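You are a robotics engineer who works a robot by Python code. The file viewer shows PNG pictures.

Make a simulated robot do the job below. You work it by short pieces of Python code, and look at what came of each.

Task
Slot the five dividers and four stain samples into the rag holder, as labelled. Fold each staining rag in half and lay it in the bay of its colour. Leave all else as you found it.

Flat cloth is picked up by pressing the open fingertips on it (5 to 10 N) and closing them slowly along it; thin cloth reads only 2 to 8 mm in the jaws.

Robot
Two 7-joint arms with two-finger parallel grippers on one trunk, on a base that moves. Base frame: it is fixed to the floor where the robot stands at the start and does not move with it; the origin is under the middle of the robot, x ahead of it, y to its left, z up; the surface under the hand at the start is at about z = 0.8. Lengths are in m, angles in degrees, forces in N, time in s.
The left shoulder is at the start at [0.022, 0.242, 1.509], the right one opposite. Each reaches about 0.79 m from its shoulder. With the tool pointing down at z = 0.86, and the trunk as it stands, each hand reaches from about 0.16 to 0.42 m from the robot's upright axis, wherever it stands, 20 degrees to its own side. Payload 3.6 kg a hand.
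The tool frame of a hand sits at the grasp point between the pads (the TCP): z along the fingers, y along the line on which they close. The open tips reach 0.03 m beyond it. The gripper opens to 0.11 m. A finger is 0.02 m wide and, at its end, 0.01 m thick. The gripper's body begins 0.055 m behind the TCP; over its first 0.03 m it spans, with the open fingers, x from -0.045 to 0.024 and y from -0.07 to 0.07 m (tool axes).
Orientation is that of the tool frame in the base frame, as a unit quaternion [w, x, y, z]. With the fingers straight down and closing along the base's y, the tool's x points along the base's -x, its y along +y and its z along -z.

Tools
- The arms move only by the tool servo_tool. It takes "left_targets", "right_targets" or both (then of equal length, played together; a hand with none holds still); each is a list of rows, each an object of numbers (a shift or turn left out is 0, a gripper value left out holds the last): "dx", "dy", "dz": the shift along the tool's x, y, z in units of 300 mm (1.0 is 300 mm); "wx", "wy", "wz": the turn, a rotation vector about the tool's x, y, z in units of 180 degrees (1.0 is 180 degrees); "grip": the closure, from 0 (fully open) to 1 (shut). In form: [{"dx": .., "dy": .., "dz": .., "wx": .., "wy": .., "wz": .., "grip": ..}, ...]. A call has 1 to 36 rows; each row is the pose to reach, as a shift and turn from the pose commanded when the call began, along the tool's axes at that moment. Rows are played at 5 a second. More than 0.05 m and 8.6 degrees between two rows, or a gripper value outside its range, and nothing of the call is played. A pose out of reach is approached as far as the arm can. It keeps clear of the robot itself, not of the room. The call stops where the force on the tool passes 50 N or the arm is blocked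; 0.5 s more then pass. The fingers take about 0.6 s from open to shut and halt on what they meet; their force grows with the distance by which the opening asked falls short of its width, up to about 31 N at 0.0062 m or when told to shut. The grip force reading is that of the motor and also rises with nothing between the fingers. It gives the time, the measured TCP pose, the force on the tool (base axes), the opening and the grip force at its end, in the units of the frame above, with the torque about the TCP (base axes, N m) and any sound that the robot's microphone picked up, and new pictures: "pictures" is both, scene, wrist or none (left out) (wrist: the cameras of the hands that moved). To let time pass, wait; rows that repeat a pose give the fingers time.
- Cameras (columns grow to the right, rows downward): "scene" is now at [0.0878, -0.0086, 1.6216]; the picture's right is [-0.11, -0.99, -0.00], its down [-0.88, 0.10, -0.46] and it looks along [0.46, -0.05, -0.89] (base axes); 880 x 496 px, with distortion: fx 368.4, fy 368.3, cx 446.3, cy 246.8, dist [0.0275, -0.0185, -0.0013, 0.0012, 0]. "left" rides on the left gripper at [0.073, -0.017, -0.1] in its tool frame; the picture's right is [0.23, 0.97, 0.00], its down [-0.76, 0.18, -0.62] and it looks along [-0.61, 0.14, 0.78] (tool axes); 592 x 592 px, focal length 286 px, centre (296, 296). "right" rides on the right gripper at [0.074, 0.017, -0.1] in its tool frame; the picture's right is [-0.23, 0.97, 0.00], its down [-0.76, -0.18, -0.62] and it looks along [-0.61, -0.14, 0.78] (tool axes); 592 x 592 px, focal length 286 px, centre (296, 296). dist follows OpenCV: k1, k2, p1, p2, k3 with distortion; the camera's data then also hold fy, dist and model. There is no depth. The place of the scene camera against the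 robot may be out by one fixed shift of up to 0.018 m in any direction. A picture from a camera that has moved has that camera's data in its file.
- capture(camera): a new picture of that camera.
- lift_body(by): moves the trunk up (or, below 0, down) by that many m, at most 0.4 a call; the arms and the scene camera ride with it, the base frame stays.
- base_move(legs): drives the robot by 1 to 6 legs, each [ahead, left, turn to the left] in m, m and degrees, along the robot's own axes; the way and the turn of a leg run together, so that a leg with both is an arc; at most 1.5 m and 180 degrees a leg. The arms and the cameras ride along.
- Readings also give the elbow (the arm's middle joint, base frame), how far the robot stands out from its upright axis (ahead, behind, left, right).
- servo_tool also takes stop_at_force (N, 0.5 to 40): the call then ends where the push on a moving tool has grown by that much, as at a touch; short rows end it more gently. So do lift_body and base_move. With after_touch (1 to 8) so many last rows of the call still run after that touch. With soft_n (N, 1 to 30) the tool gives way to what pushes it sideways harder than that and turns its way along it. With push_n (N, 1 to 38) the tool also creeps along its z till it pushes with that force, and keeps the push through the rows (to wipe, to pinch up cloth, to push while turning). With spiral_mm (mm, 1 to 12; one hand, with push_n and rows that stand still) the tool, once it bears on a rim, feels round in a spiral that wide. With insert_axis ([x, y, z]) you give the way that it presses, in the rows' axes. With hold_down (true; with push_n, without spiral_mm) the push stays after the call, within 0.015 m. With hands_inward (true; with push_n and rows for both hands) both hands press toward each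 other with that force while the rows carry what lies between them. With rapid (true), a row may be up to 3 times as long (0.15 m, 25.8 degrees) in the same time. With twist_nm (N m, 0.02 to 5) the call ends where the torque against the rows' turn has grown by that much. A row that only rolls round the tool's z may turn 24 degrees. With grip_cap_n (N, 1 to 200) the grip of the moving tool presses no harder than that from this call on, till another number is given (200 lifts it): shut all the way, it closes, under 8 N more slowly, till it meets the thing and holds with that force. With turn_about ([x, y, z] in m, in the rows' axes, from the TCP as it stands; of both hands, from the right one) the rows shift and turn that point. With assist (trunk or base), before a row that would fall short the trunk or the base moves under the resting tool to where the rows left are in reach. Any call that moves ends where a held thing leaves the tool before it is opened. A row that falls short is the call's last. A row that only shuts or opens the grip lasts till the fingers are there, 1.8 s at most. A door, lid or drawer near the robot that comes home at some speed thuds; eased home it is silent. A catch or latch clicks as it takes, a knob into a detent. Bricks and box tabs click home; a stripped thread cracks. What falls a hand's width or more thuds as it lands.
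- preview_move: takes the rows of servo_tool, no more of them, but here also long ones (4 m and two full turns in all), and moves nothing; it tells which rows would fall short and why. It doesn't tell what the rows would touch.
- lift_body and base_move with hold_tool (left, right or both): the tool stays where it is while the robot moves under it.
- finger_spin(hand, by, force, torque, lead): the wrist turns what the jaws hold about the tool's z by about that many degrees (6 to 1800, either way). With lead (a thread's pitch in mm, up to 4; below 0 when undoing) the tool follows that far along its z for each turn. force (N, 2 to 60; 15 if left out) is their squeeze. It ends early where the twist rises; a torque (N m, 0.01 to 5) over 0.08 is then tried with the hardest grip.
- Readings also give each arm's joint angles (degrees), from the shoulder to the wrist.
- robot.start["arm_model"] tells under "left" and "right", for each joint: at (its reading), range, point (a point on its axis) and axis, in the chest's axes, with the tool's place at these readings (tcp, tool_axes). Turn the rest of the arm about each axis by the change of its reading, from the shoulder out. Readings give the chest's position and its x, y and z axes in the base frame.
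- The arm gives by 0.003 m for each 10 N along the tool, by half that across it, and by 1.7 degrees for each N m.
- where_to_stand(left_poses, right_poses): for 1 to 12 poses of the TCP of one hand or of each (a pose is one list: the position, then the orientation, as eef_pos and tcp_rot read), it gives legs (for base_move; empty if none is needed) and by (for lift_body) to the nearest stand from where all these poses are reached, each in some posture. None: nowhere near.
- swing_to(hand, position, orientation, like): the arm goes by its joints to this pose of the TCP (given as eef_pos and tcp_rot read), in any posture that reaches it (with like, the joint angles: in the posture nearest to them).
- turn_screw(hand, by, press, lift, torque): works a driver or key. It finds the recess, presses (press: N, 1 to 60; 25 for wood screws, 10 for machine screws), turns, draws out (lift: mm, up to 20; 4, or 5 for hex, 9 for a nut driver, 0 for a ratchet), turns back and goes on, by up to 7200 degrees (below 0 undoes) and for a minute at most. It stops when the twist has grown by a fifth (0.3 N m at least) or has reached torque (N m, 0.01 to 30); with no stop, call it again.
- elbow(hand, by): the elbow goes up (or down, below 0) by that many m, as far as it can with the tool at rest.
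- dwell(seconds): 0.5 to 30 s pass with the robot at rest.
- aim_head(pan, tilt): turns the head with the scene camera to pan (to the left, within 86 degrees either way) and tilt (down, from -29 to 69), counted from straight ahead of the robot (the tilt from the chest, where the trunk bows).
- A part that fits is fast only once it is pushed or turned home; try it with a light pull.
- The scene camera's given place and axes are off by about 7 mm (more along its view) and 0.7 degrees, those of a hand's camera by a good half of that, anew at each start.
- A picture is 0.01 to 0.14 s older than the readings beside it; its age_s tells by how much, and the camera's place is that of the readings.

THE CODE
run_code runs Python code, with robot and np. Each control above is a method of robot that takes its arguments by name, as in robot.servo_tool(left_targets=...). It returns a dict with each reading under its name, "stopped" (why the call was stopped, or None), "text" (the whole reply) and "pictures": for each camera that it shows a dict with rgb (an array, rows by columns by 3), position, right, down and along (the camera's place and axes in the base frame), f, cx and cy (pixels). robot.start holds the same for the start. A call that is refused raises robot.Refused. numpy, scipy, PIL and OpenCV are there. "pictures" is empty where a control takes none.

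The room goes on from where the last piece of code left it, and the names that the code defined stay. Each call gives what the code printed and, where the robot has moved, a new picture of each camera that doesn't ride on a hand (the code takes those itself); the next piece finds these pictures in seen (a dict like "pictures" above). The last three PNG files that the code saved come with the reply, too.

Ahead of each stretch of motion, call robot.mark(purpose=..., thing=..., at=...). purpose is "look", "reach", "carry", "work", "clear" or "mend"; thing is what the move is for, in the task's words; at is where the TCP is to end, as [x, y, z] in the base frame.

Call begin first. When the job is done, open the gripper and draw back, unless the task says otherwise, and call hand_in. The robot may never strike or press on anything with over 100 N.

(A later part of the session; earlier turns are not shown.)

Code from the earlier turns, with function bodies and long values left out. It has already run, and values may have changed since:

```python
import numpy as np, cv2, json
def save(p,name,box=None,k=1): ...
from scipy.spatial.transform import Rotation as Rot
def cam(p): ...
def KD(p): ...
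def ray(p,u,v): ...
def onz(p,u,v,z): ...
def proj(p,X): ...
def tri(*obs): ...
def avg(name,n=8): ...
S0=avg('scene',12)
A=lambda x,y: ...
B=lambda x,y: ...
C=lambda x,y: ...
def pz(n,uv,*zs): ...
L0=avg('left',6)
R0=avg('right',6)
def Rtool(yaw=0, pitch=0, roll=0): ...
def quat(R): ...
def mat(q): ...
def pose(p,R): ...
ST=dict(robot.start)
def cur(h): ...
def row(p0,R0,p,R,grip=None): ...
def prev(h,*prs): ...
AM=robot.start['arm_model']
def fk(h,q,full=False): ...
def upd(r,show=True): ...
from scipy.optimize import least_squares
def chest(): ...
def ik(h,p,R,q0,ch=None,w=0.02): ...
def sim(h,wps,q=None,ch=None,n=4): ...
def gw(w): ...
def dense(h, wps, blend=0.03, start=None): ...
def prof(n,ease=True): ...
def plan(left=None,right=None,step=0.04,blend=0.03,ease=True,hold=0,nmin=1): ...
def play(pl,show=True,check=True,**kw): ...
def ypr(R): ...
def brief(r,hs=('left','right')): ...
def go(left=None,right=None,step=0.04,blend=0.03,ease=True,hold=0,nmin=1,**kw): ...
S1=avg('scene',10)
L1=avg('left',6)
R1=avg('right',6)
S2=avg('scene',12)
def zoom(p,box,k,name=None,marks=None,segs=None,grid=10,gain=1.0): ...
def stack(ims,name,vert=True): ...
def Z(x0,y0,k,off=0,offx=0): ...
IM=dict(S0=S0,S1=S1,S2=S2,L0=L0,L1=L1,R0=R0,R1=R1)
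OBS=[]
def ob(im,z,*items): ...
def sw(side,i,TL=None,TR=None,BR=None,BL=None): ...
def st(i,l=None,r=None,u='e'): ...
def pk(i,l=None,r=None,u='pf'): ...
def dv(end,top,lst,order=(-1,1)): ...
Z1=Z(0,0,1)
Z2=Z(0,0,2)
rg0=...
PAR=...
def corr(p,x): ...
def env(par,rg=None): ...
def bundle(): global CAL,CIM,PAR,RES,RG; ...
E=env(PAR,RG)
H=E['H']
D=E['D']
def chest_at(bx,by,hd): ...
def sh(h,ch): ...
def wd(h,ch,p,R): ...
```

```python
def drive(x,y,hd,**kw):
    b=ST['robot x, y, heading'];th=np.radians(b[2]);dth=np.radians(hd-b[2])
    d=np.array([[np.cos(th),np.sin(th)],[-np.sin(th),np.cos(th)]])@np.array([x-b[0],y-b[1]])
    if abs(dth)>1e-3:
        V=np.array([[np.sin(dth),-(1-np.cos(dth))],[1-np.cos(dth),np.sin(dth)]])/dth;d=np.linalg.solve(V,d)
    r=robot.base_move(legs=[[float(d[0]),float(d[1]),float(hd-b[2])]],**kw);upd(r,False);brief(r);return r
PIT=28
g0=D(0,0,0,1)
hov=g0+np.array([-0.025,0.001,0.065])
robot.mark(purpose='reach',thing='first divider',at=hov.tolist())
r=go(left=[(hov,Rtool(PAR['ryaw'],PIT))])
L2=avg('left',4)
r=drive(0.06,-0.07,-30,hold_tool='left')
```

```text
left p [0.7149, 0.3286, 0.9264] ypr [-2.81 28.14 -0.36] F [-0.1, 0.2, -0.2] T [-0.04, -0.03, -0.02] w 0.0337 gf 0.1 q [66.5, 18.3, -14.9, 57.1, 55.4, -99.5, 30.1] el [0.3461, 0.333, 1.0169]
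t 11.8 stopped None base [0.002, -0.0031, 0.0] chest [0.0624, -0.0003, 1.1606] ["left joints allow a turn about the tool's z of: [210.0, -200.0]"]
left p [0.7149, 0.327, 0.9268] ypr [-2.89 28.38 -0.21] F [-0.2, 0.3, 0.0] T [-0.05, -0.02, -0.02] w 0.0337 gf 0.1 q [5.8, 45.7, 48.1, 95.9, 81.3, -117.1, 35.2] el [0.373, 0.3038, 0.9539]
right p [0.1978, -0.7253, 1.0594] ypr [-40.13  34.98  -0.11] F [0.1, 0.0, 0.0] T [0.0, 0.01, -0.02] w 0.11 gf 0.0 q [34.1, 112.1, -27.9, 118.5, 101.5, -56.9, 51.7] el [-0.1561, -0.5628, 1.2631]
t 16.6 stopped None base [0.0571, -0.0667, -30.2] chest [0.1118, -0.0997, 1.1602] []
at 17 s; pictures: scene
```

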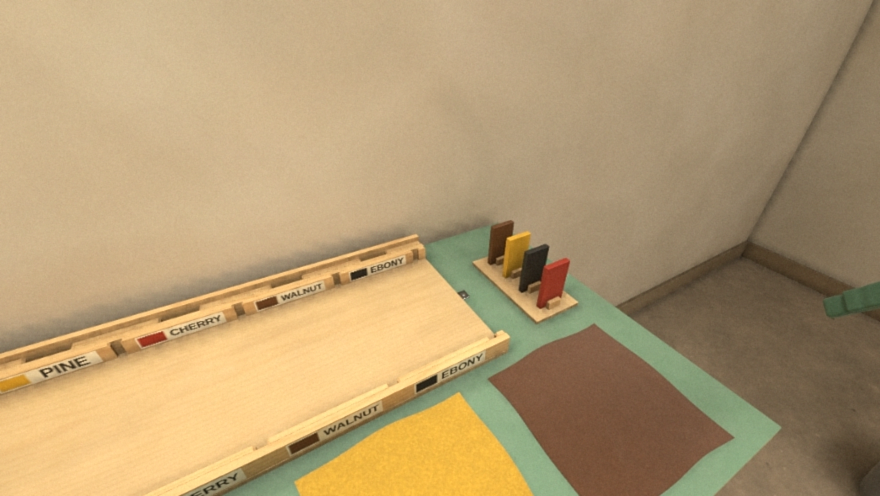

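```python
S3=avg('scene',8)
robot.mark(purpose='look',thing='first divider and its slot',at=ST['left_eef_pos'])
r=upd(robot.aim_head(pan=45,tilt=36),False)
S4=avg('scene',8);L3=avg('left',6)
def holder_segs(E):
    g=E;H=g['H'];P,a,e,f,zf,zr,hl,w,c,pw,pf,pb,wb,zw=[g[k] for k in 'P a e f zf zr hl w c pw pf pb wb zw'.split()];o=[]
    def poly(pts,closed=False):
        for i in range(len(pts)-(0 if closed else 1)):o.append((H(*pts[i]),H(*pts[(i+1)%len(pts)])))
    poly([(-f,hl,0),(-f,-hl,0),(-f,-hl,zr),(-f,hl,zr)],True);poly([(wb,hl,zw),(wb,-hl,zw),(pb,-hl,zw),(pb,hl,zw)],True)
    for i in range(5):
        v=(2-i)*P
        for s in(1,-1):
            poly([(s*a,v+w/2+c,zr),(s*e,v+w/2+c,zr),(s*e,v-w/2-c,zr),(s*a,v-w/2-c,zr)])
        poly([(a,v+w/2,zr-c),(a,v+w/2,zf),(e,v+w/2,zf),(e,v-w/2,zf),(a,v-w/2,zf),(a,v-w/2,zr-c)])
    for i in range(4):
        v=(1.5-i)*P;poly([(pb,v+pw/2,zr),(pf,v+pw/2,zr),(pf,v-pw/2,zr),(pb,v-pw/2,zr)])
        for u,s in((a,'b'),(-f,'f')):poly([(u,v+g['s0'+s],g['t0'+s]),(u,v+g['s1'+s],g['t0'+s]),(u,v+g['s1'+s],g['t1'+s]),(u,v+g['s0'+s],g['t1'+s])],True)
    return o
def div_segs(E,idx=range(5)):
    D=E['D'];o=[]
    for i in idx:
        for s in(1,-1):
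            o+=[(D(i,-1,s,1),D(i,1,s,1),(255,0,255)),(D(i,s,-1,1),D(i,s,1,1),(255,0,255)),(D(i,s,-1,0),D(i,s,-1,1),(255,0,255))]
        o.append((D(i,-1,-1,0),D(i,1,-1,0),(255,0,255)))
    return o
cS=lambda p:corr(p,CAL['S']);cL=lambda p:corr(p,CAL['L']);cR=lambda p:corr(p,CAL['R'])
sg=holder_segs(E)+div_segs(E)
zoom(cL(L3),(0,0,592,400),2.5,'a.png',segs=sg,grid=50);zoom(cL(L2),(0,0,592,400),2.5,'b.png',segs=sg,grid=50);zoom(cS(S4),(0,0,880,496),2,'c.png',segs=sg,grid=50)
```

```text
at 18 s; pictures: scene, a.png, b.png, c.png
```

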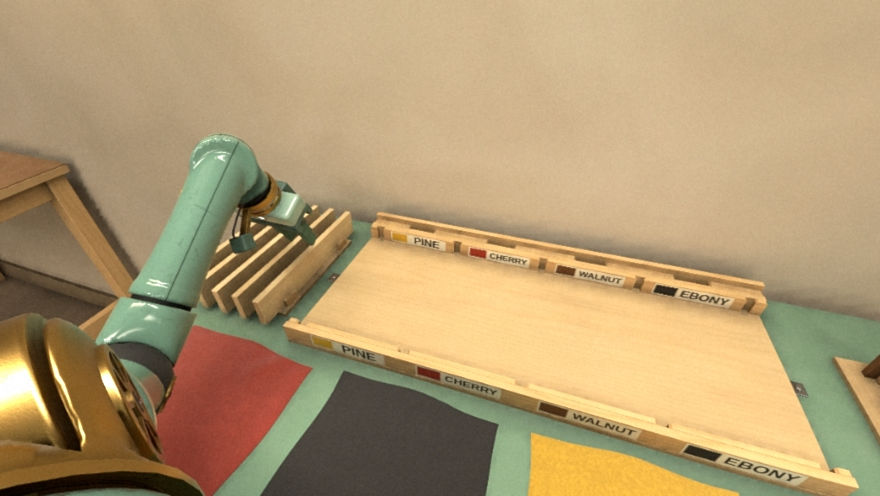

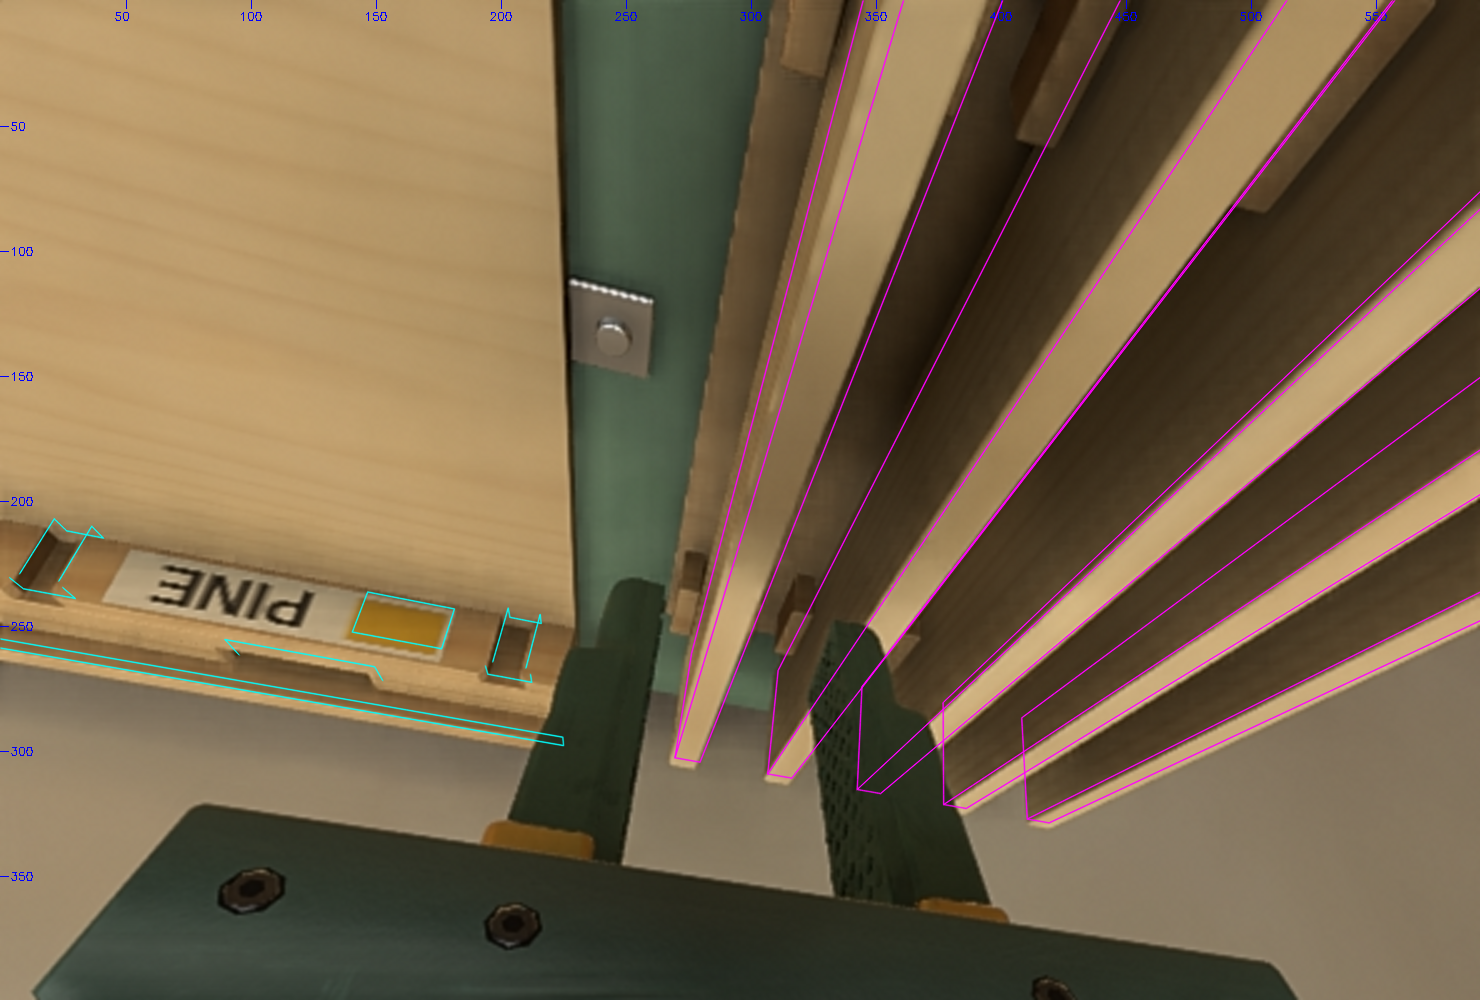

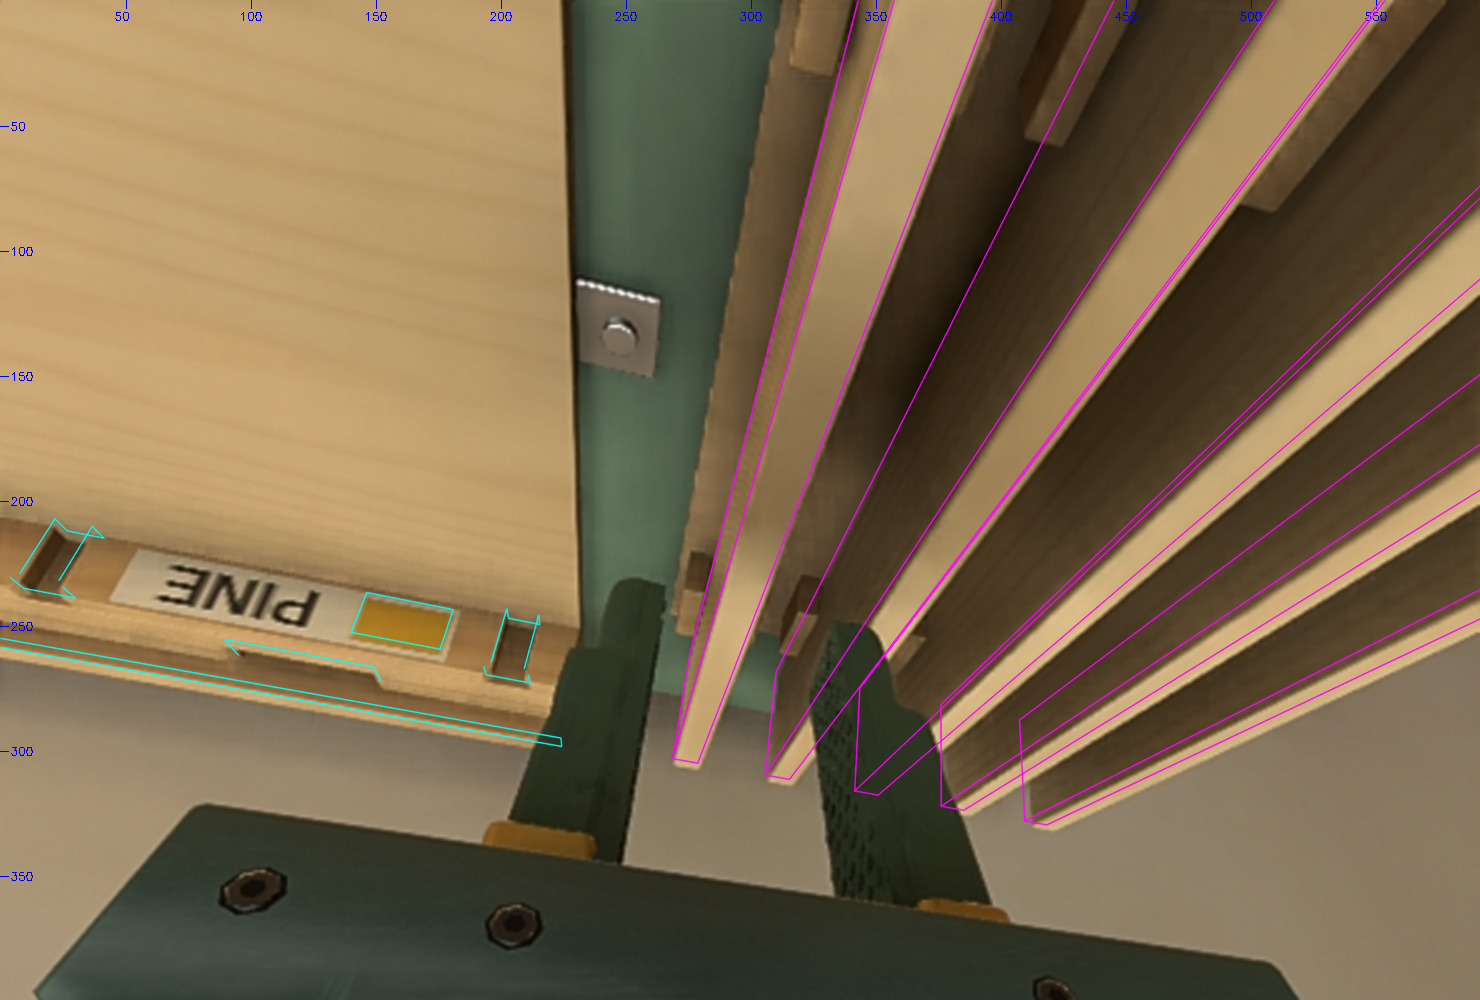

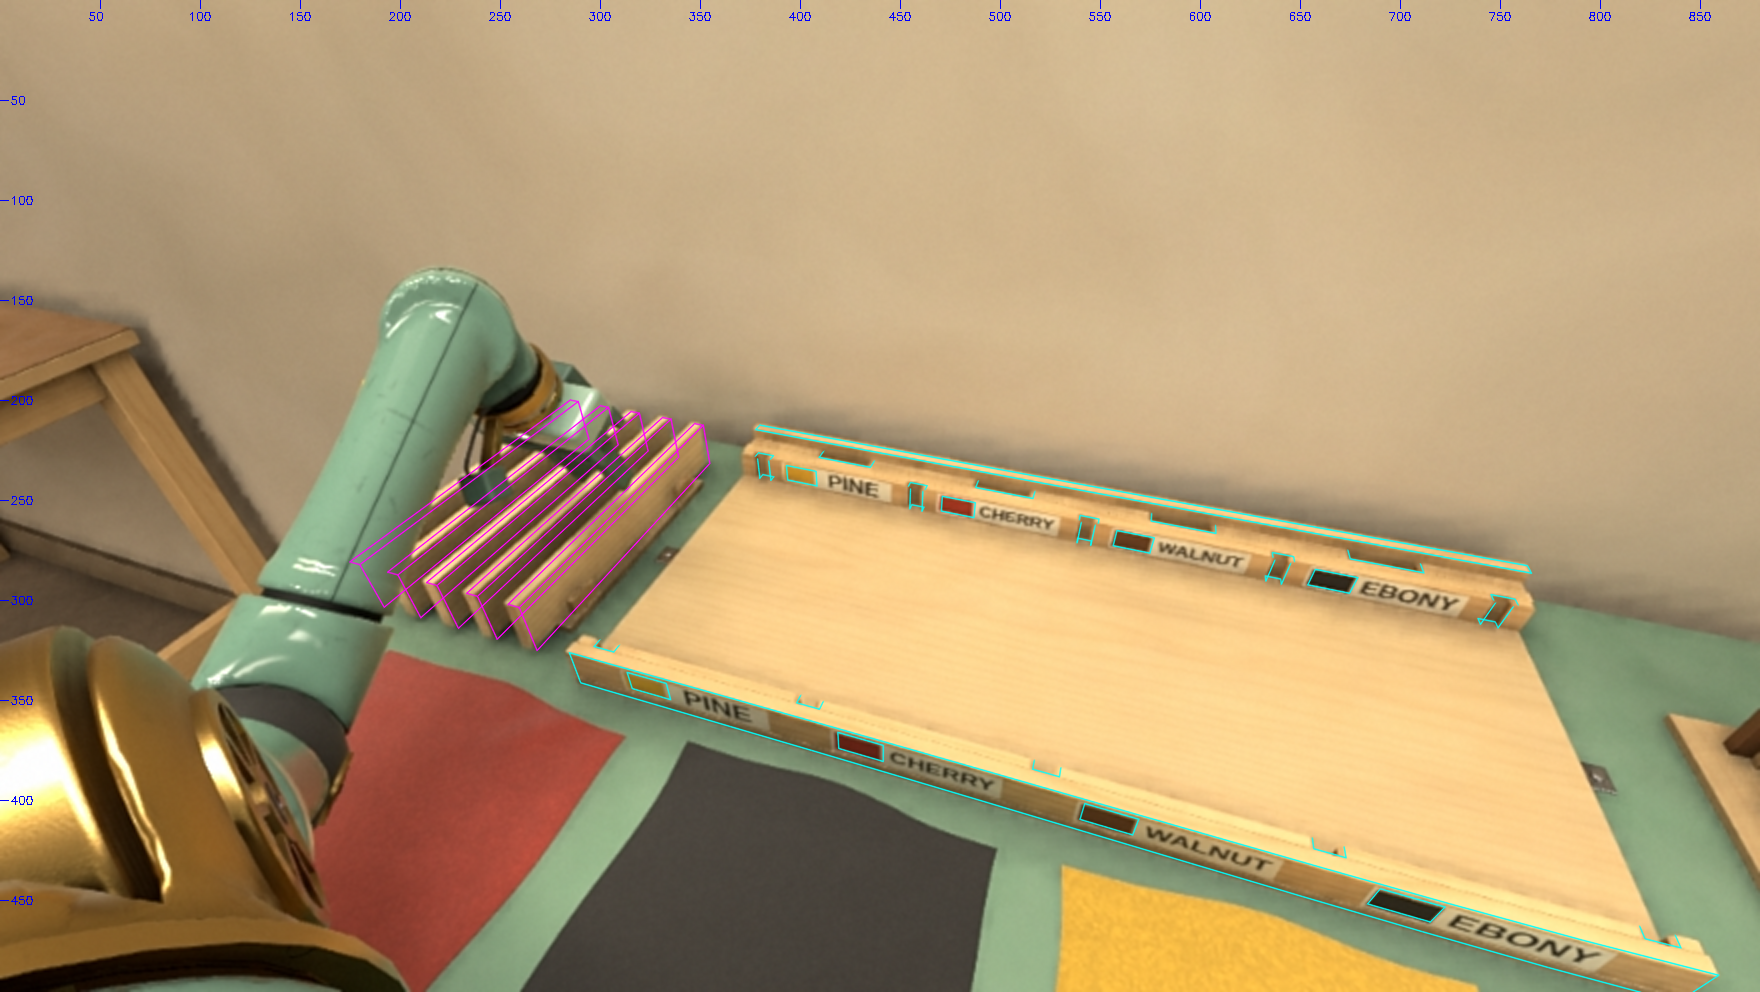

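```python
from scipy.ndimage import map_coordinates, gaussian_filter
def holder_ex():
    o=[]
    def poly(pts,closed=False):
        for i in range(len(pts)-(0 if closed else 1)):o.append((f'H({pts[i]})',f'H({pts[(i+1)%len(pts)]})'))
    poly(['-f,hl,0','-f,-hl,0','-f,-hl,zr','-f,hl,zr'],True);poly(['wb,hl,zw','wb,-hl,zw']);poly(['pb,hl,zw','pb,-hl,zw'])
    poly(['-a,hl,zf','a,hl,zf']);poly(['-a,-hl,zf','a,-hl,zf'])
    for i in range(5):
        v=f'{2-i}*P';poly([f'e,{v}+w/2,zr',f'e,{v}-w/2,zr']);poly([f'e,{v}+w/2,zf',f'e,{v}-w/2,zf'])
        for s in '+-':poly([f'a,{v}{s}w/2,zr-c',f'a,{v}{s}w/2,zf'])
    for i in range(4):
        v=f'{1.5-i}*P';poly([f'pf,{v}+pw/2,zr',f'pf,{v}-pw/2,zr'])
        for u,s in(('a-.0003','b'),('-f-.0003','f')):
            poly([f'{u},{v}+s0{s},t0{s}',f'{u},{v}+s1{s},t0{s}',f'{u},{v}+s1{s},t1{s}',f'{u},{v}+s0{s},t1{s}'],True)
    return o
def div_ex(idx):
    o=[]
    for i in idx:
        for s in(1,-1):
            o+=[(f'D({i},-1,{s},1)',f'D({i},1,{s},1)'),(f'D({i},{s},-1,1)',f'D({i},{s},1,1)'),(f'D({i},{s},-1,0)',f'D({i},{s},-1,1)')]
        o+=[(f'D({i},-1,1,0)',f'D({i},-1,1,1)'),(f'D({i},-1,-1,0)',f'D({i},-1,1,0)')]
    return o
def box_of(o,x,y,z): return (np.array(o),np.linalg.inv(np.array([x-o,y-o,z-o]).T))
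def boxes(E,rack=range(5),placed=()):
    H=E['H'];D=E['D'];g=E;b=[]
    for i in rack:b.append(box_of(D(i,-1,-1,0),D(i,1,-1,0),D(i,-1,1,0),D(i,-1,-1,1)))
    def hb(u0,u1,v0,v1,z0,z1):b.append(box_of(H(u0,v0,z0),H(u1,v0,z0),H(u0,v1,z0),H(u0,v0,z1)))
    hb(-g['f'],-g['a'],-g['hl'],g['hl'],0,g['zr'])
    for i in range(4):
        v=(1.5-i)*g['P'];hb(g['a'],g['e'],v-g['P']/2+g['w']/2,v+g['P']/2-g['w']/2,0,g['zr']-.003)
    for i in placed:
        v=(2-i)*g['P'];hb(-g['DL']/2-.002,g['DL']/2+.002,v-.008,v+.008,0,g['zf']+g['DH']+.002)
    return b
def occluded(c,X,bx):
    occ=np.zeros(len(X),bool)
    for o,Mi in bx:
        a=Mi@(c-o);d=(X-c)@Mi.T;m=np.linalg.norm(Mi,axis=1)*0.0004
        with np.errstate(all='ignore'):
            t0=(m-a)/d;t1=(1-m-a)/d
        lo=np.minimum(t0,t1).max(1);hi=np.maximum(t0,t1).min(1);occ|=(lo<hi)&(lo<1)&(hi>0)
    return occ
def gmask(p,hand=True):
    im=p['rgb'].astype(float);r,g,b=im[...,0],im[...,1],im[...,2]
    m=((g>r*1.05)&(g<75)) if hand else (g>r*1.08)&(b>r*.92)
    m=cv2.morphologyEx(m.astype(np.uint8),cv2.MORPH_OPEN,np.ones((3,3),np.uint8))
    if hand:
        vv,uu=np.mgrid[:m.shape[0],:m.shape[1]]
        m|=((vv>(322+(uu-82)*.148) if hand!='right' else vv>(372-(uu-82)*.14))&(uu>10)&(uu<575)).astype(np.uint8)
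    return cv2.dilate(m,np.ones((7,7),np.uint8))>0
def edges(p,segs,bx,mask,r=3,sp=3,thr=5,nmax=14):
    im=gaussian_filter(p['rgb'].astype(float),(.5,.5,0));c,M=cam(p);Hh,W=im.shape[:2];out=[]
    ds=np.arange(-r-1,r+1.01,.25)
    for j,(X0,X1) in enumerate(segs):
        t=np.linspace(0,1,400);X=X0+(X1-X0)*t[:,None];ok=((X-c)@M[2])>0.03
        q=(X-c)@M.T;ok&=(np.abs(q[:,0])<1.35*q[:,2])&(np.abs(q[:,1])<1.1*q[:,2])
        if ok.sum()<5:continue
        t=t[ok];X=X[ok];uv=proj(p,X);al=np.r_[0,np.cumsum(np.linalg.norm(np.diff(uv,axis=0),axis=1))]
        ok=(uv[:,0]>r+2)&(uv[:,0]<W-r-3)&(uv[:,1]>r+2)&(uv[:,1]<Hh-r-3)&(al>1.5)&(al<al[-1]-1.5)
        if not ok.any():continue
        ok&=~occluded(c,X,bx);ii=np.where(ok)[0];ii=ii[~mask[uv[ii,1].round().astype(int),uv[ii,0].round().astype(int)]]
        if len(ii)<2:continue
        n=int(np.clip((al[ii[-1]]-al[ii[0]])/sp,1,nmax));ii=ii[((np.arange(n)+.5)/n*len(ii)).astype(int)]
        for i in ii:
            d=uv[min(i+1,len(uv)-1)]-uv[max(i-1,0)];d/=np.linalg.norm(d);nn=np.array([-d[1],d[0]])
            pr=0
            for s in(-.8,0,.8):
                Q=uv[i]+d*s+ds[:,None]*nn;pr=pr+np.stack([map_coordinates(im[...,k],[Q[:,1],Q[:,0]],order=1) for k in range(3)],1)/3
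            g=np.linalg.norm(pr[4:]-pr[:-4],axis=1);dd=ds[2:-2];g=gaussian_filter(g,1)
            pk_=[k for k in range(1,len(g)-1) if g[k]>=g[k-1] and g[k]>g[k+1] and g[k]>thr]
            if not pk_:continue
            k=max(pk_,key=lambda k:g[k]*np.exp(-(dd[k]/r)**2*1.2));off=dd[k]+.25*.5*(g[k-1]-g[k+1])/(g[k-1]-2*g[k]+g[k+1])
            out.append((j,t[i],*(uv[i]+off*nn),*nn,g[k]))
    return np.array(out)
def evs(exs,E): return np.array([[eval(a,E),eval(b,E)] for a,b in exs])
def eres(p,segs,eo):
    j=eo[:,0].astype(int);X=segs[j,0]+(segs[j,1]-segs[j,0])*eo[:,1:2]
    return ((np.atleast_2d(proj(p,X))-eo[:,2:4])*eo[:,4:6]).sum(1)
def locate(p,segs,bx,mask,x0=None,prior=(.003,.005),rs=(5,3,2,1.5),say=True):
    x=np.zeros(6) if x0 is None else np.array(x0);pr=np.r_[[prior[0]]*3,[prior[1]]*3]
    for r in rs:
        eo=edges(corr(p,x),segs,bx,mask,r)
        s=least_squares(lambda y:np.r_[eres(corr(p,y),segs,eo)/.5,y/pr],x,loss='cauchy',f_scale=1+r/3,x_scale=pr);x=s.x
    e=eres(corr(p,x),segs,eo)
    if say:print('n',len(e),'mad',np.median(np.abs(e)).round(2),'shift(base)',(cam(p)[1].T@x[:3]*1000).round(1),'rot(base)',np.degrees(-cam(p)[1].T@x[3:]).round(2))
    return x,eo
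EX=holder_ex()+div_ex(range(5));SG=evs(EX,E);BX=boxes(E)
IM.update(L2=L2,L3=L3,S3=S3,S4=S4);EO={}
for k in IM:
    p=corr(IM[k],CAL[k[0]]);print(k,end=' ')
    x,eo=locate(p,SG,BX,gmask(p,{'S':False,'L':True,'R':'right'}[k[0]]),CIM.get(k),rs=(4,2.5,1.5) if k not in CIM else (1.5,));EO[k]=eo;CIM[k]=x
p=corr(cL(L3),CIM['L3']);zoom(p,(0,180,450,340),3.5,'a.png',marks=EO['L3'][:,2:4],segs=holder_segs(E)+div_segs(E),grid=50)
def finger_segs(pos,R,w):
    o=[]
    for s in(1,-1):
        q=[(.01,s*w/2,-.05),(.01,s*w/2,.03),(-.01,s*w/2,.03),(-.01,s*w/2,-.05)];o+=[(pos+R@q[i],pos+R@q[i+1]) for i in range(3)]
    return o
s0=robot.start
fa=finger_segs(np.array(s0['left_eef_pos']),mat(s0['left_tcp_rot']),.11);fb=finger_segs(*cur('left'),ST['left_width'])
def bright(p,g=2.5):
    q=dict(p);q['rgb']=np.clip(p['rgb'].astype(float)*g,0,255).astype(np.uint8);return q
stack([zoom(bright(cL(L0)),(130,200,480,380),4,segs=fa),zoom(bright(cL(L3)),(200,220,400,360),6,segs=fb)],'b.png')
```

```text
S0 n 390 mad 0.2 shift(base) [0.1 0.9 1.1] rot(base) [-0.08 -0.02 -0.02]
S1 n 551 mad 0.2 shift(base) [0.9 0.7 0.2] rot(base) [-0.09  0.01  0.01]
S2 n 497 mad 0.19 shift(base) [-1.2  0.4 -1.3] rot(base) [-0.11  0.05  0.01]
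L0 n 94 mad 0.17 shift(base) [-1.8 -1.   1.8] rot(base) [-0.07  0.03 -0.11]
L1 n 423 mad 0.23 shift(base) [ 0.8  1.9 -0.6] rot(base) [ 0.11  0.2  -0.28]
R0 n 58 mad 0.16 shift(base) [ 0.5  1.4 -0.1] rot(base) [-0.08 -0.12  0.19]
R1 n 167 mad 0.1 shift(base) [-0.2  0.2 -0.7] rot(base) [-0.15 -0.02  0.32]
L2 n 299 mad 0.28 shift(base) [ 1.8  0.5 -2.2] rot(base) [-0.03  0.27 -0.34]
L3 n 296 mad 0.27 shift(base) [ 0.7  2.3 -1.8] rot(base) [ 0.06  0.36 -0.17]
S3 n 239 mad 0.13 shift(base) [-2.7  2.6 -0.2] rot(base) [0.01 0.14 0.02]
S4 n 464 mad 0.18 shift(base) [ 1.4 -1.1 -1.5] rot(base) [-0.11  0.01 -0.  ]
at 18 s; pictures: a.png, b.png
```

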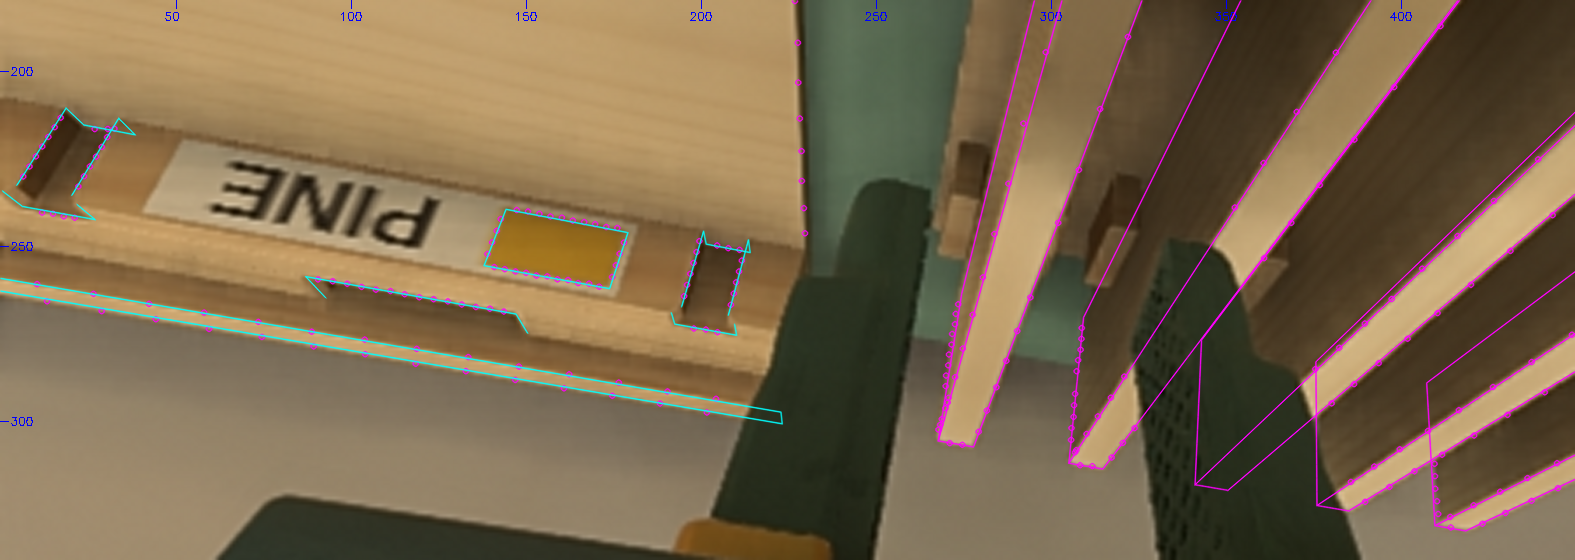

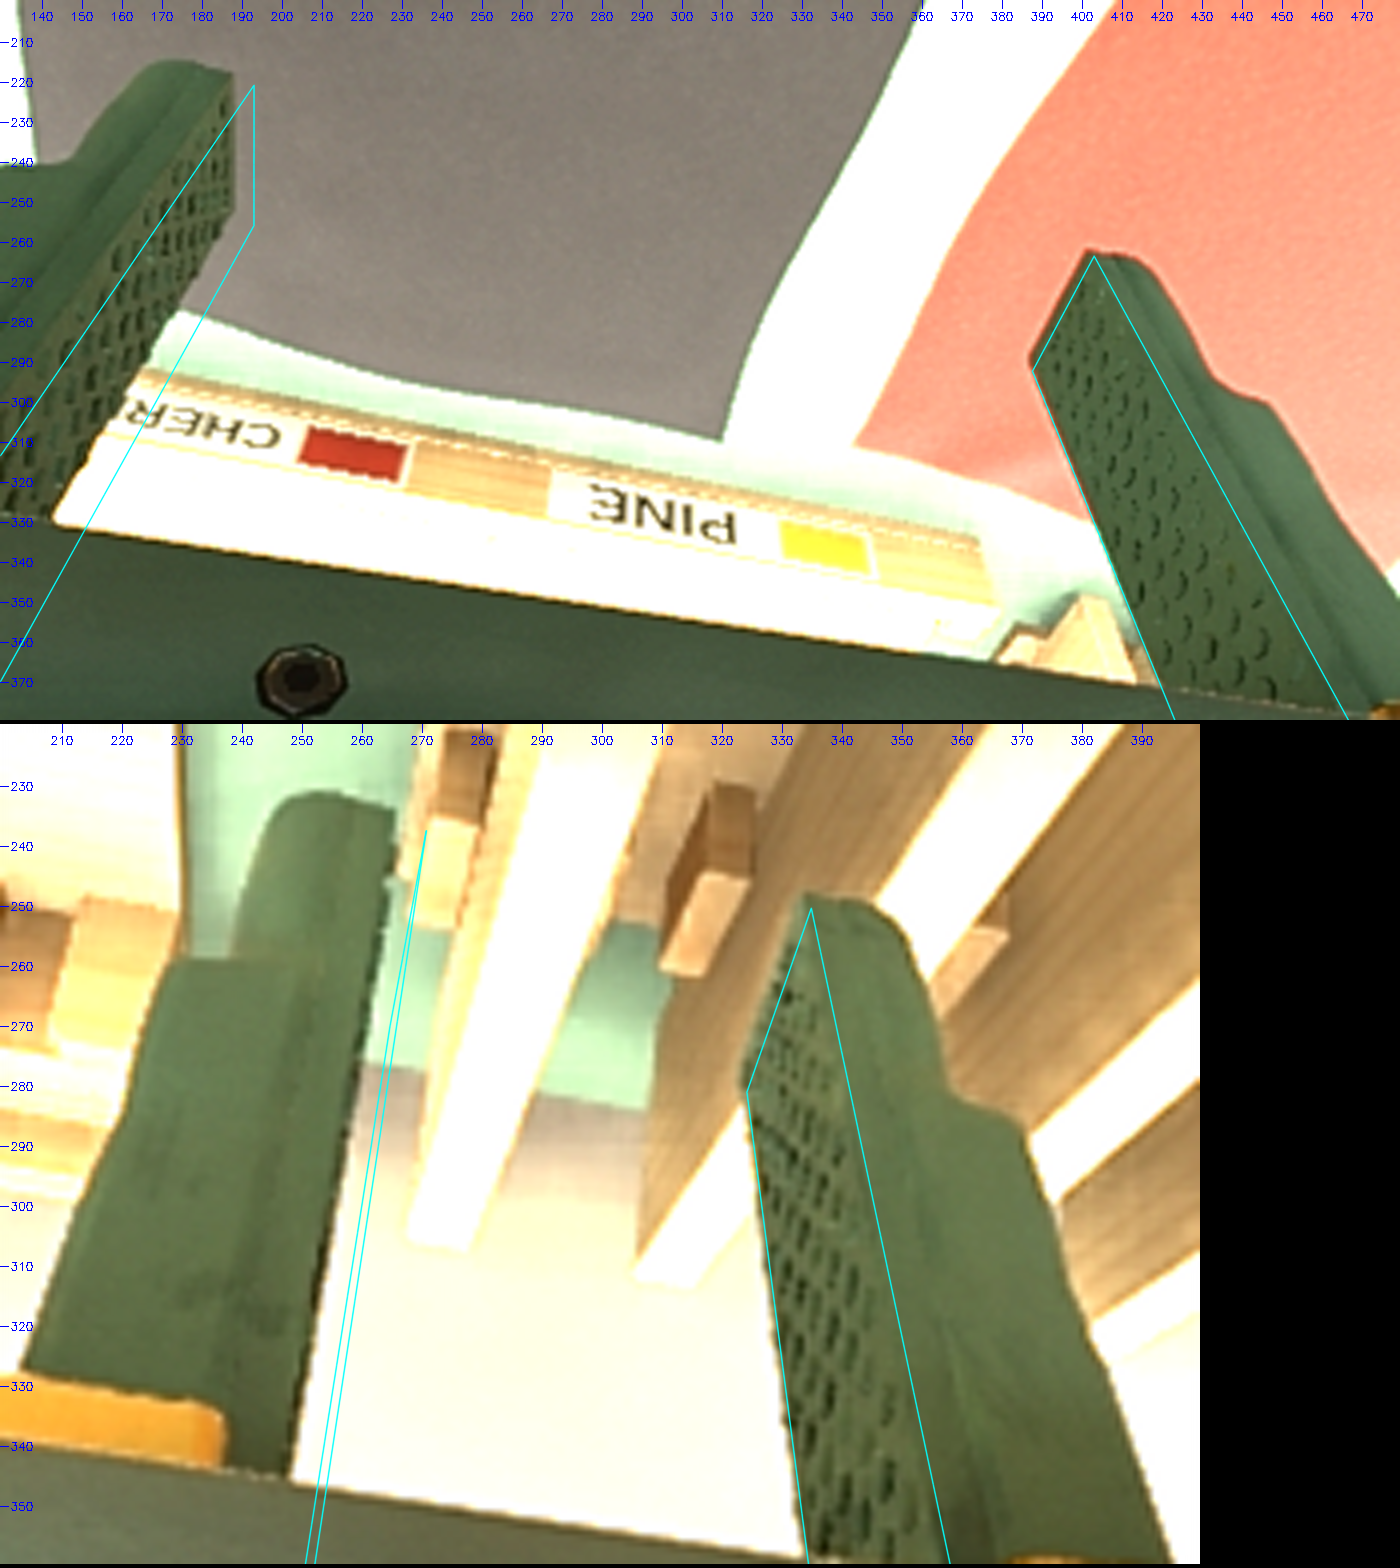

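```python
FO=[]  # (hand image, tool pos, tool R, width, side, xsign, pixel, is_line)
pl0=(np.array(s0['left_eef_pos']),mat(s0['left_tcp_rot']));pl3=cur('left');pr0=(np.array(s0['right_eef_pos']),mat(s0['right_tcp_rot']))
z=Z(130,200,4);FO+=[('L0',pl0,.11,-1,1,z(233,73),0),('L0',pl0,.11,-1,-1,z(235,210),0),('L0',pl0,.11,-1,-1,z(53,521),1),('L0',pl0,.11,1,1,z(1086,248),0),('L0',pl0,.11,1,-1,z(1028,360),0),('L0',pl0,.11,1,-1,z(1160,685),1)]
z=Z(200,220,6,724);FO+=[('L3',pl3,.0337,-1,1,z(397,810),0),('L3',pl3,.0337,-1,-1,z(292,1478),1),('L3',pl3,.0337,1,1,z(804,891),0),('L3',pl3,.0337,1,-1,z(738,1080),0),('L3',pl3,.0337,1,-1,z(805,1556),1)]
z=Z(330,170,8);FO+=[('R0',pr0,.11,1,1,z(571,358),0),('R0',pr0,.11,1,-1,z(571,632),0),('R0',pr0,.11,1,-1,Z2(887,641),1),('R0',pr0,.11,-1,1,Z2(378,516),0),('R0',pr0,.11,-1,-1,Z2(408,572),0),('R0',pr0,.11,-1,-1,Z2(346,722),1)]
PAR.update(gx=.001,tz=.03,tx=.01)
EXc=[(compile(a,'a','eval'),compile(b,'b','eval')) for a,b in EX]
def bundle2():
    global PAR,CAL,CIM,RG
    keys=list(PAR);ims=list(IM);n=len(keys)
    def unpack(x): return dict(zip(keys,x[:n])),x[n:n+32].reshape(16,2),dict(zip('SLR',x[n+32:n+50].reshape(3,6))),dict(zip(ims,x[n+50:].reshape(-1,6)))
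    def f(x):
        par,rg,m,pi=unpack(x);E=env(par,rg);o=[];sg=evs(EXc,E)
        for im in ims:
            p=corr(corr(IM[im],m[im[0]]),pi[im]);oo=[b for b in OBS if b[0]==im]
            if oo:o.append(((np.atleast_2d(proj(p,[eval(b[1],E) for b in oo]))-np.array([b[2] for b in oo]))/0.7).ravel())
            o.append(eres(p,sg,EO[im])/0.6)
        for im,(tp,tR),w,s,xs,uv,ln in FO:
            p=corr(IM[im],m[im[0]]);a=proj(p,tp+tR@[xs*par['tx'],s*(w/2+par['gx']),par['tz']])
            if ln:
                b=proj(p,tp+tR@[xs*par['tx'],s*(w/2+par['gx']),-.04]);d=(b-a)/np.linalg.norm(b-a);v=np.array(uv)-a;o.append([(d[0]*v[1]-d[1]*v[0])/.5])
            else:o.append((a-uv)/.5)
        o.append([(par['tz']-.03)/.001,(par['tx']-.01)/.0005])
        o.append(m['S']/np.r_[[.009]*3,[.008]*3]);o+= [m[k]/np.r_[[.0025]*3,[.004]*3] for k in 'LR']
        o+=[pi[k]/(np.r_[[.0015]*3,[.0015]*3] if k[0]=='S' else np.r_[[.002]*3,[.004]*3]) for k in ims]
        return np.concatenate(o)
    x0=np.r_[list(PAR.values()),np.ravel(RG),np.ravel([CAL[k] for k in 'SLR']),np.ravel([CIM[k] for k in ims])]
    s=least_squares(f,x0,loss='soft_l1',f_scale=1.5,x_scale='jac',max_nfev=25)
    PAR,RG,CAL,CIM=unpack(s.x);sd=np.sqrt(np.diag(np.linalg.pinv(s.jac.T@s.jac)))
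    print({k:(round(v,4),round(sd[i],4)) for i,(k,v) in enumerate(PAR.items())})
    for k in CAL:print(k,CAL[k][:3]*1000,np.degrees(CAL[k][3:]))
    for k in CIM:M=cam(IM[k])[1];print(k,(M.T@CIM[k][:3]*1000).round(1),np.degrees(-M.T@CIM[k][3:]).round(2))
bundle2();E=env(PAR,RG);H=E['H'];D=E['D'];SG=evs(EX,E);BX=boxes(E)
```

```text
{'hx': (0.7174, 0.0012), 'hy': (-0.12, 0.001), 'hyaw': (-2.6971, 0.0842), 'zt': (0.7997, 0.0014), 'P': (0.1832, 0.0004), 'a': (0.1461, 0.0003), 'e': (0.1537, 0.0004), 'f': (0.166, 0.0004), 'zf': (0.0084, 0.0002), 'zr': (0.0392, 0.0002), 'hl': (0.3915, 0.0008), 'w': (0.0141, 0.0001), 'c': (0.0025, 0.0001), 'pw': (0.0622, 0.0007), 'pf': (0.1662, 0.0004), 'pb': (0.1796, 0.0007), 'wb': (0.1922, 0.0007), 'zw': (0.0513, 0.0003), 's0b': (0.0626, 0.0002), 's1b': (0.0264, 0.0001), 't0b': (0.0141, 0.0002), 't1b': (0.0346, 0.0002), 's0f': (0.0624, 0.0002), 's1f': (0.0262, 0.0002), 't0f': (0.0145, 0.0002), 't1f': (0.0346, 0.0002), 'rx': (0.7381, 0.0014), 'ry': (0.3285, 0.0012), 'ryaw': (-2.7058, 0.0876), 'rp': (0.0422, 0.0001), 'DL': (0.3045, 0.0007), 'DH': (0.0541, 0.0002), 'DT': (0.0119, 0.0), 'zb': (0.0092, 0.0003), 'gx': (0.0008, 0.0002), 'tz': (0.0303, 0.0009), 'tx': (0.0098, 0.0001)}
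S [-2.4067 -0.0301  1.5662] [ 0.9772 -0.3948  0.5333]
L [ 0.9786 -0.6306 -2.4466] [-0.3033  0.1898 -0.3666]
R [-0.9074  1.3249 -4.0039] [-0.0848 -0.4152  0.2656]
S0 [0.4 0.3 1.6] [-0.03 -0.04 -0.03]
S1 [0.8 0.3 0.1] [-0.03 -0.02  0.  ]
S2 [ 0.1  0.2 -0.6] [0.01 0.04 0.  ]
L0 [-4.2 -3.7  3.3] [-0.18 -0.05 -0.02]
L1 [-0.9  0.2 -0.1] [ 0.11  0.11 -0.26]
R0 [0.7 0.4 1.8] [-0.   -0.08  0.07]
R1 [ 0.6 -0.1  1.4] [0.07 0.04 0.22]
L2 [-0.1 -0.8 -1.9] [-0.01  0.19 -0.33]
L3 [-1.1  1.  -1.6] [ 0.08  0.28 -0.17]
S3 [-1.2  1.3 -0.6] [0.   0.06 0.03]
S4 [ 2.  -1.1 -1.2] [0.03 0.   0.01]
at 18 s; pictures: none, as the robot has not moved
```

```python
def on_toolx(p,tp,tR,uv,x):
    c,w=ray(p,*uv);c=tR.T@(c-tp);w=tR.T@w;return c+w*(x-c[0])/w[0]
z=Z(200,220,6,724)
for q in [(397,810),(262,830),(235,950),(168,960),(120,1130),(25,1360),(905,945),(950,1095),(1025,1135),(1170,1550)]:print(q,on_toolx(cL(L3),*pl3,z(*q),0.01))
def true_tool(h,p,x):
    # p: mount-corrected picture, x: located correction -> tool pose in the model's frame
    tp,tR=cur(h);c0,M0=cam(p);c1,M1=cam(corr(p,x));dR=M1.T@M0
    return c1+dR@(tp-c0),dR@tR
def told(h,tt,p,R):
    tp,tR=cur(h);return np.array(p)+(tp-tt[0]),(tR@tt[1].T)@R
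tt=true_tool('left',cL(L3),CIM['L3']);print(tt[0],ypr(tt[1]),cur('left')[0])
ex=np.array([np.cos(np.radians(PAR['hyaw'])),np.sin(np.radians(PAR['hyaw'])),0]);ey=np.array([-ex[1],ex[0],0]);ez=np.array([0,0,1.])
def grasp_pose(i): return D(i,0,0,1)-ex*0.007-ez*0.003,Rtool(PAR['ryaw'],PIT)
gp,gR=told('left',tt,*grasp_pose(0));print(gp,ypr(gR))
```

```text
(397, 810) [ 0.01   -0.0178  0.0302]
(262, 830) [ 0.01   -0.0279  0.0222]
(235, 950) [ 0.01   -0.0272  0.004 ]
(168, 960) [ 0.01   -0.0314  0.0011]
(120, 1130) [ 0.01   -0.0307 -0.0184]
(25, 1360) [ 0.01   -0.0314 -0.0383]
(905, 945) [0.01   0.026  0.0244]
(950, 1095) [0.01   0.0261 0.0026]
(1025, 1135) [ 0.01    0.0313 -0.0008]
(1170, 1550) [ 0.01    0.0314 -0.0394]
[0.7142 0.3281 0.9241] [-2.95 27.99 -0.17] [0.7155 0.3273 0.9262]
[0.7324 0.3281 0.8621] [-2.53 28.28 -0.07]
at 18 s; pictures: none, as the robot has not moved
```

```python
robot.mark(purpose='reach',thing='first divider',at=gp.tolist())
pl=plan(left=[(gp,gR,gw(0.028))],step=0.025)
pl['left']+=[(gp,gR,gw(0.016)),(gp,gR,1.0),(gp,gR,1.0)]
r=play(pl)
L4=avg('left',5);S5=avg('scene',5)
p=cL(L4);x,eo=locate(p,SG,BX,gmask(p),CIM['L3'],rs=(3,2,1.5))
zoom(corr(p,x),(0,0,592,400),2.5,'a.png',segs=holder_segs(E)+div_segs(E),grid=50)
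zoom(corr(cS(S5),CIM['S4']),(170,150,420,350),5,'b.png',segs=div_segs(E,[0]),grid=50)
```

```text
left p [0.7325, 0.3283, 0.8626] ypr [-2.86 28.13 -0.11] F [-0.1, 0.2, 0.0] T [-0.04, 0.0, -0.01] w 0.0114 gf 31.1 q [7.8, 41.6, 43.8, 87.7, 70.4, -103.7, 24.1] el [0.3721, 0.287, 0.9369]
t 20.7 stopped None base [0.0571, -0.0666, -30.2] chest [0.1122, -0.099, 1.1602] ["left joints allow a turn about the tool's z of: [200.0, -270.0]"]
n 227 mad 0.22 shift(base) [-0.9  0.7 -2.1] rot(base) [ 0.02  0.28 -0.12]
at 21 s; pictures: scene, a.png, b.png
```

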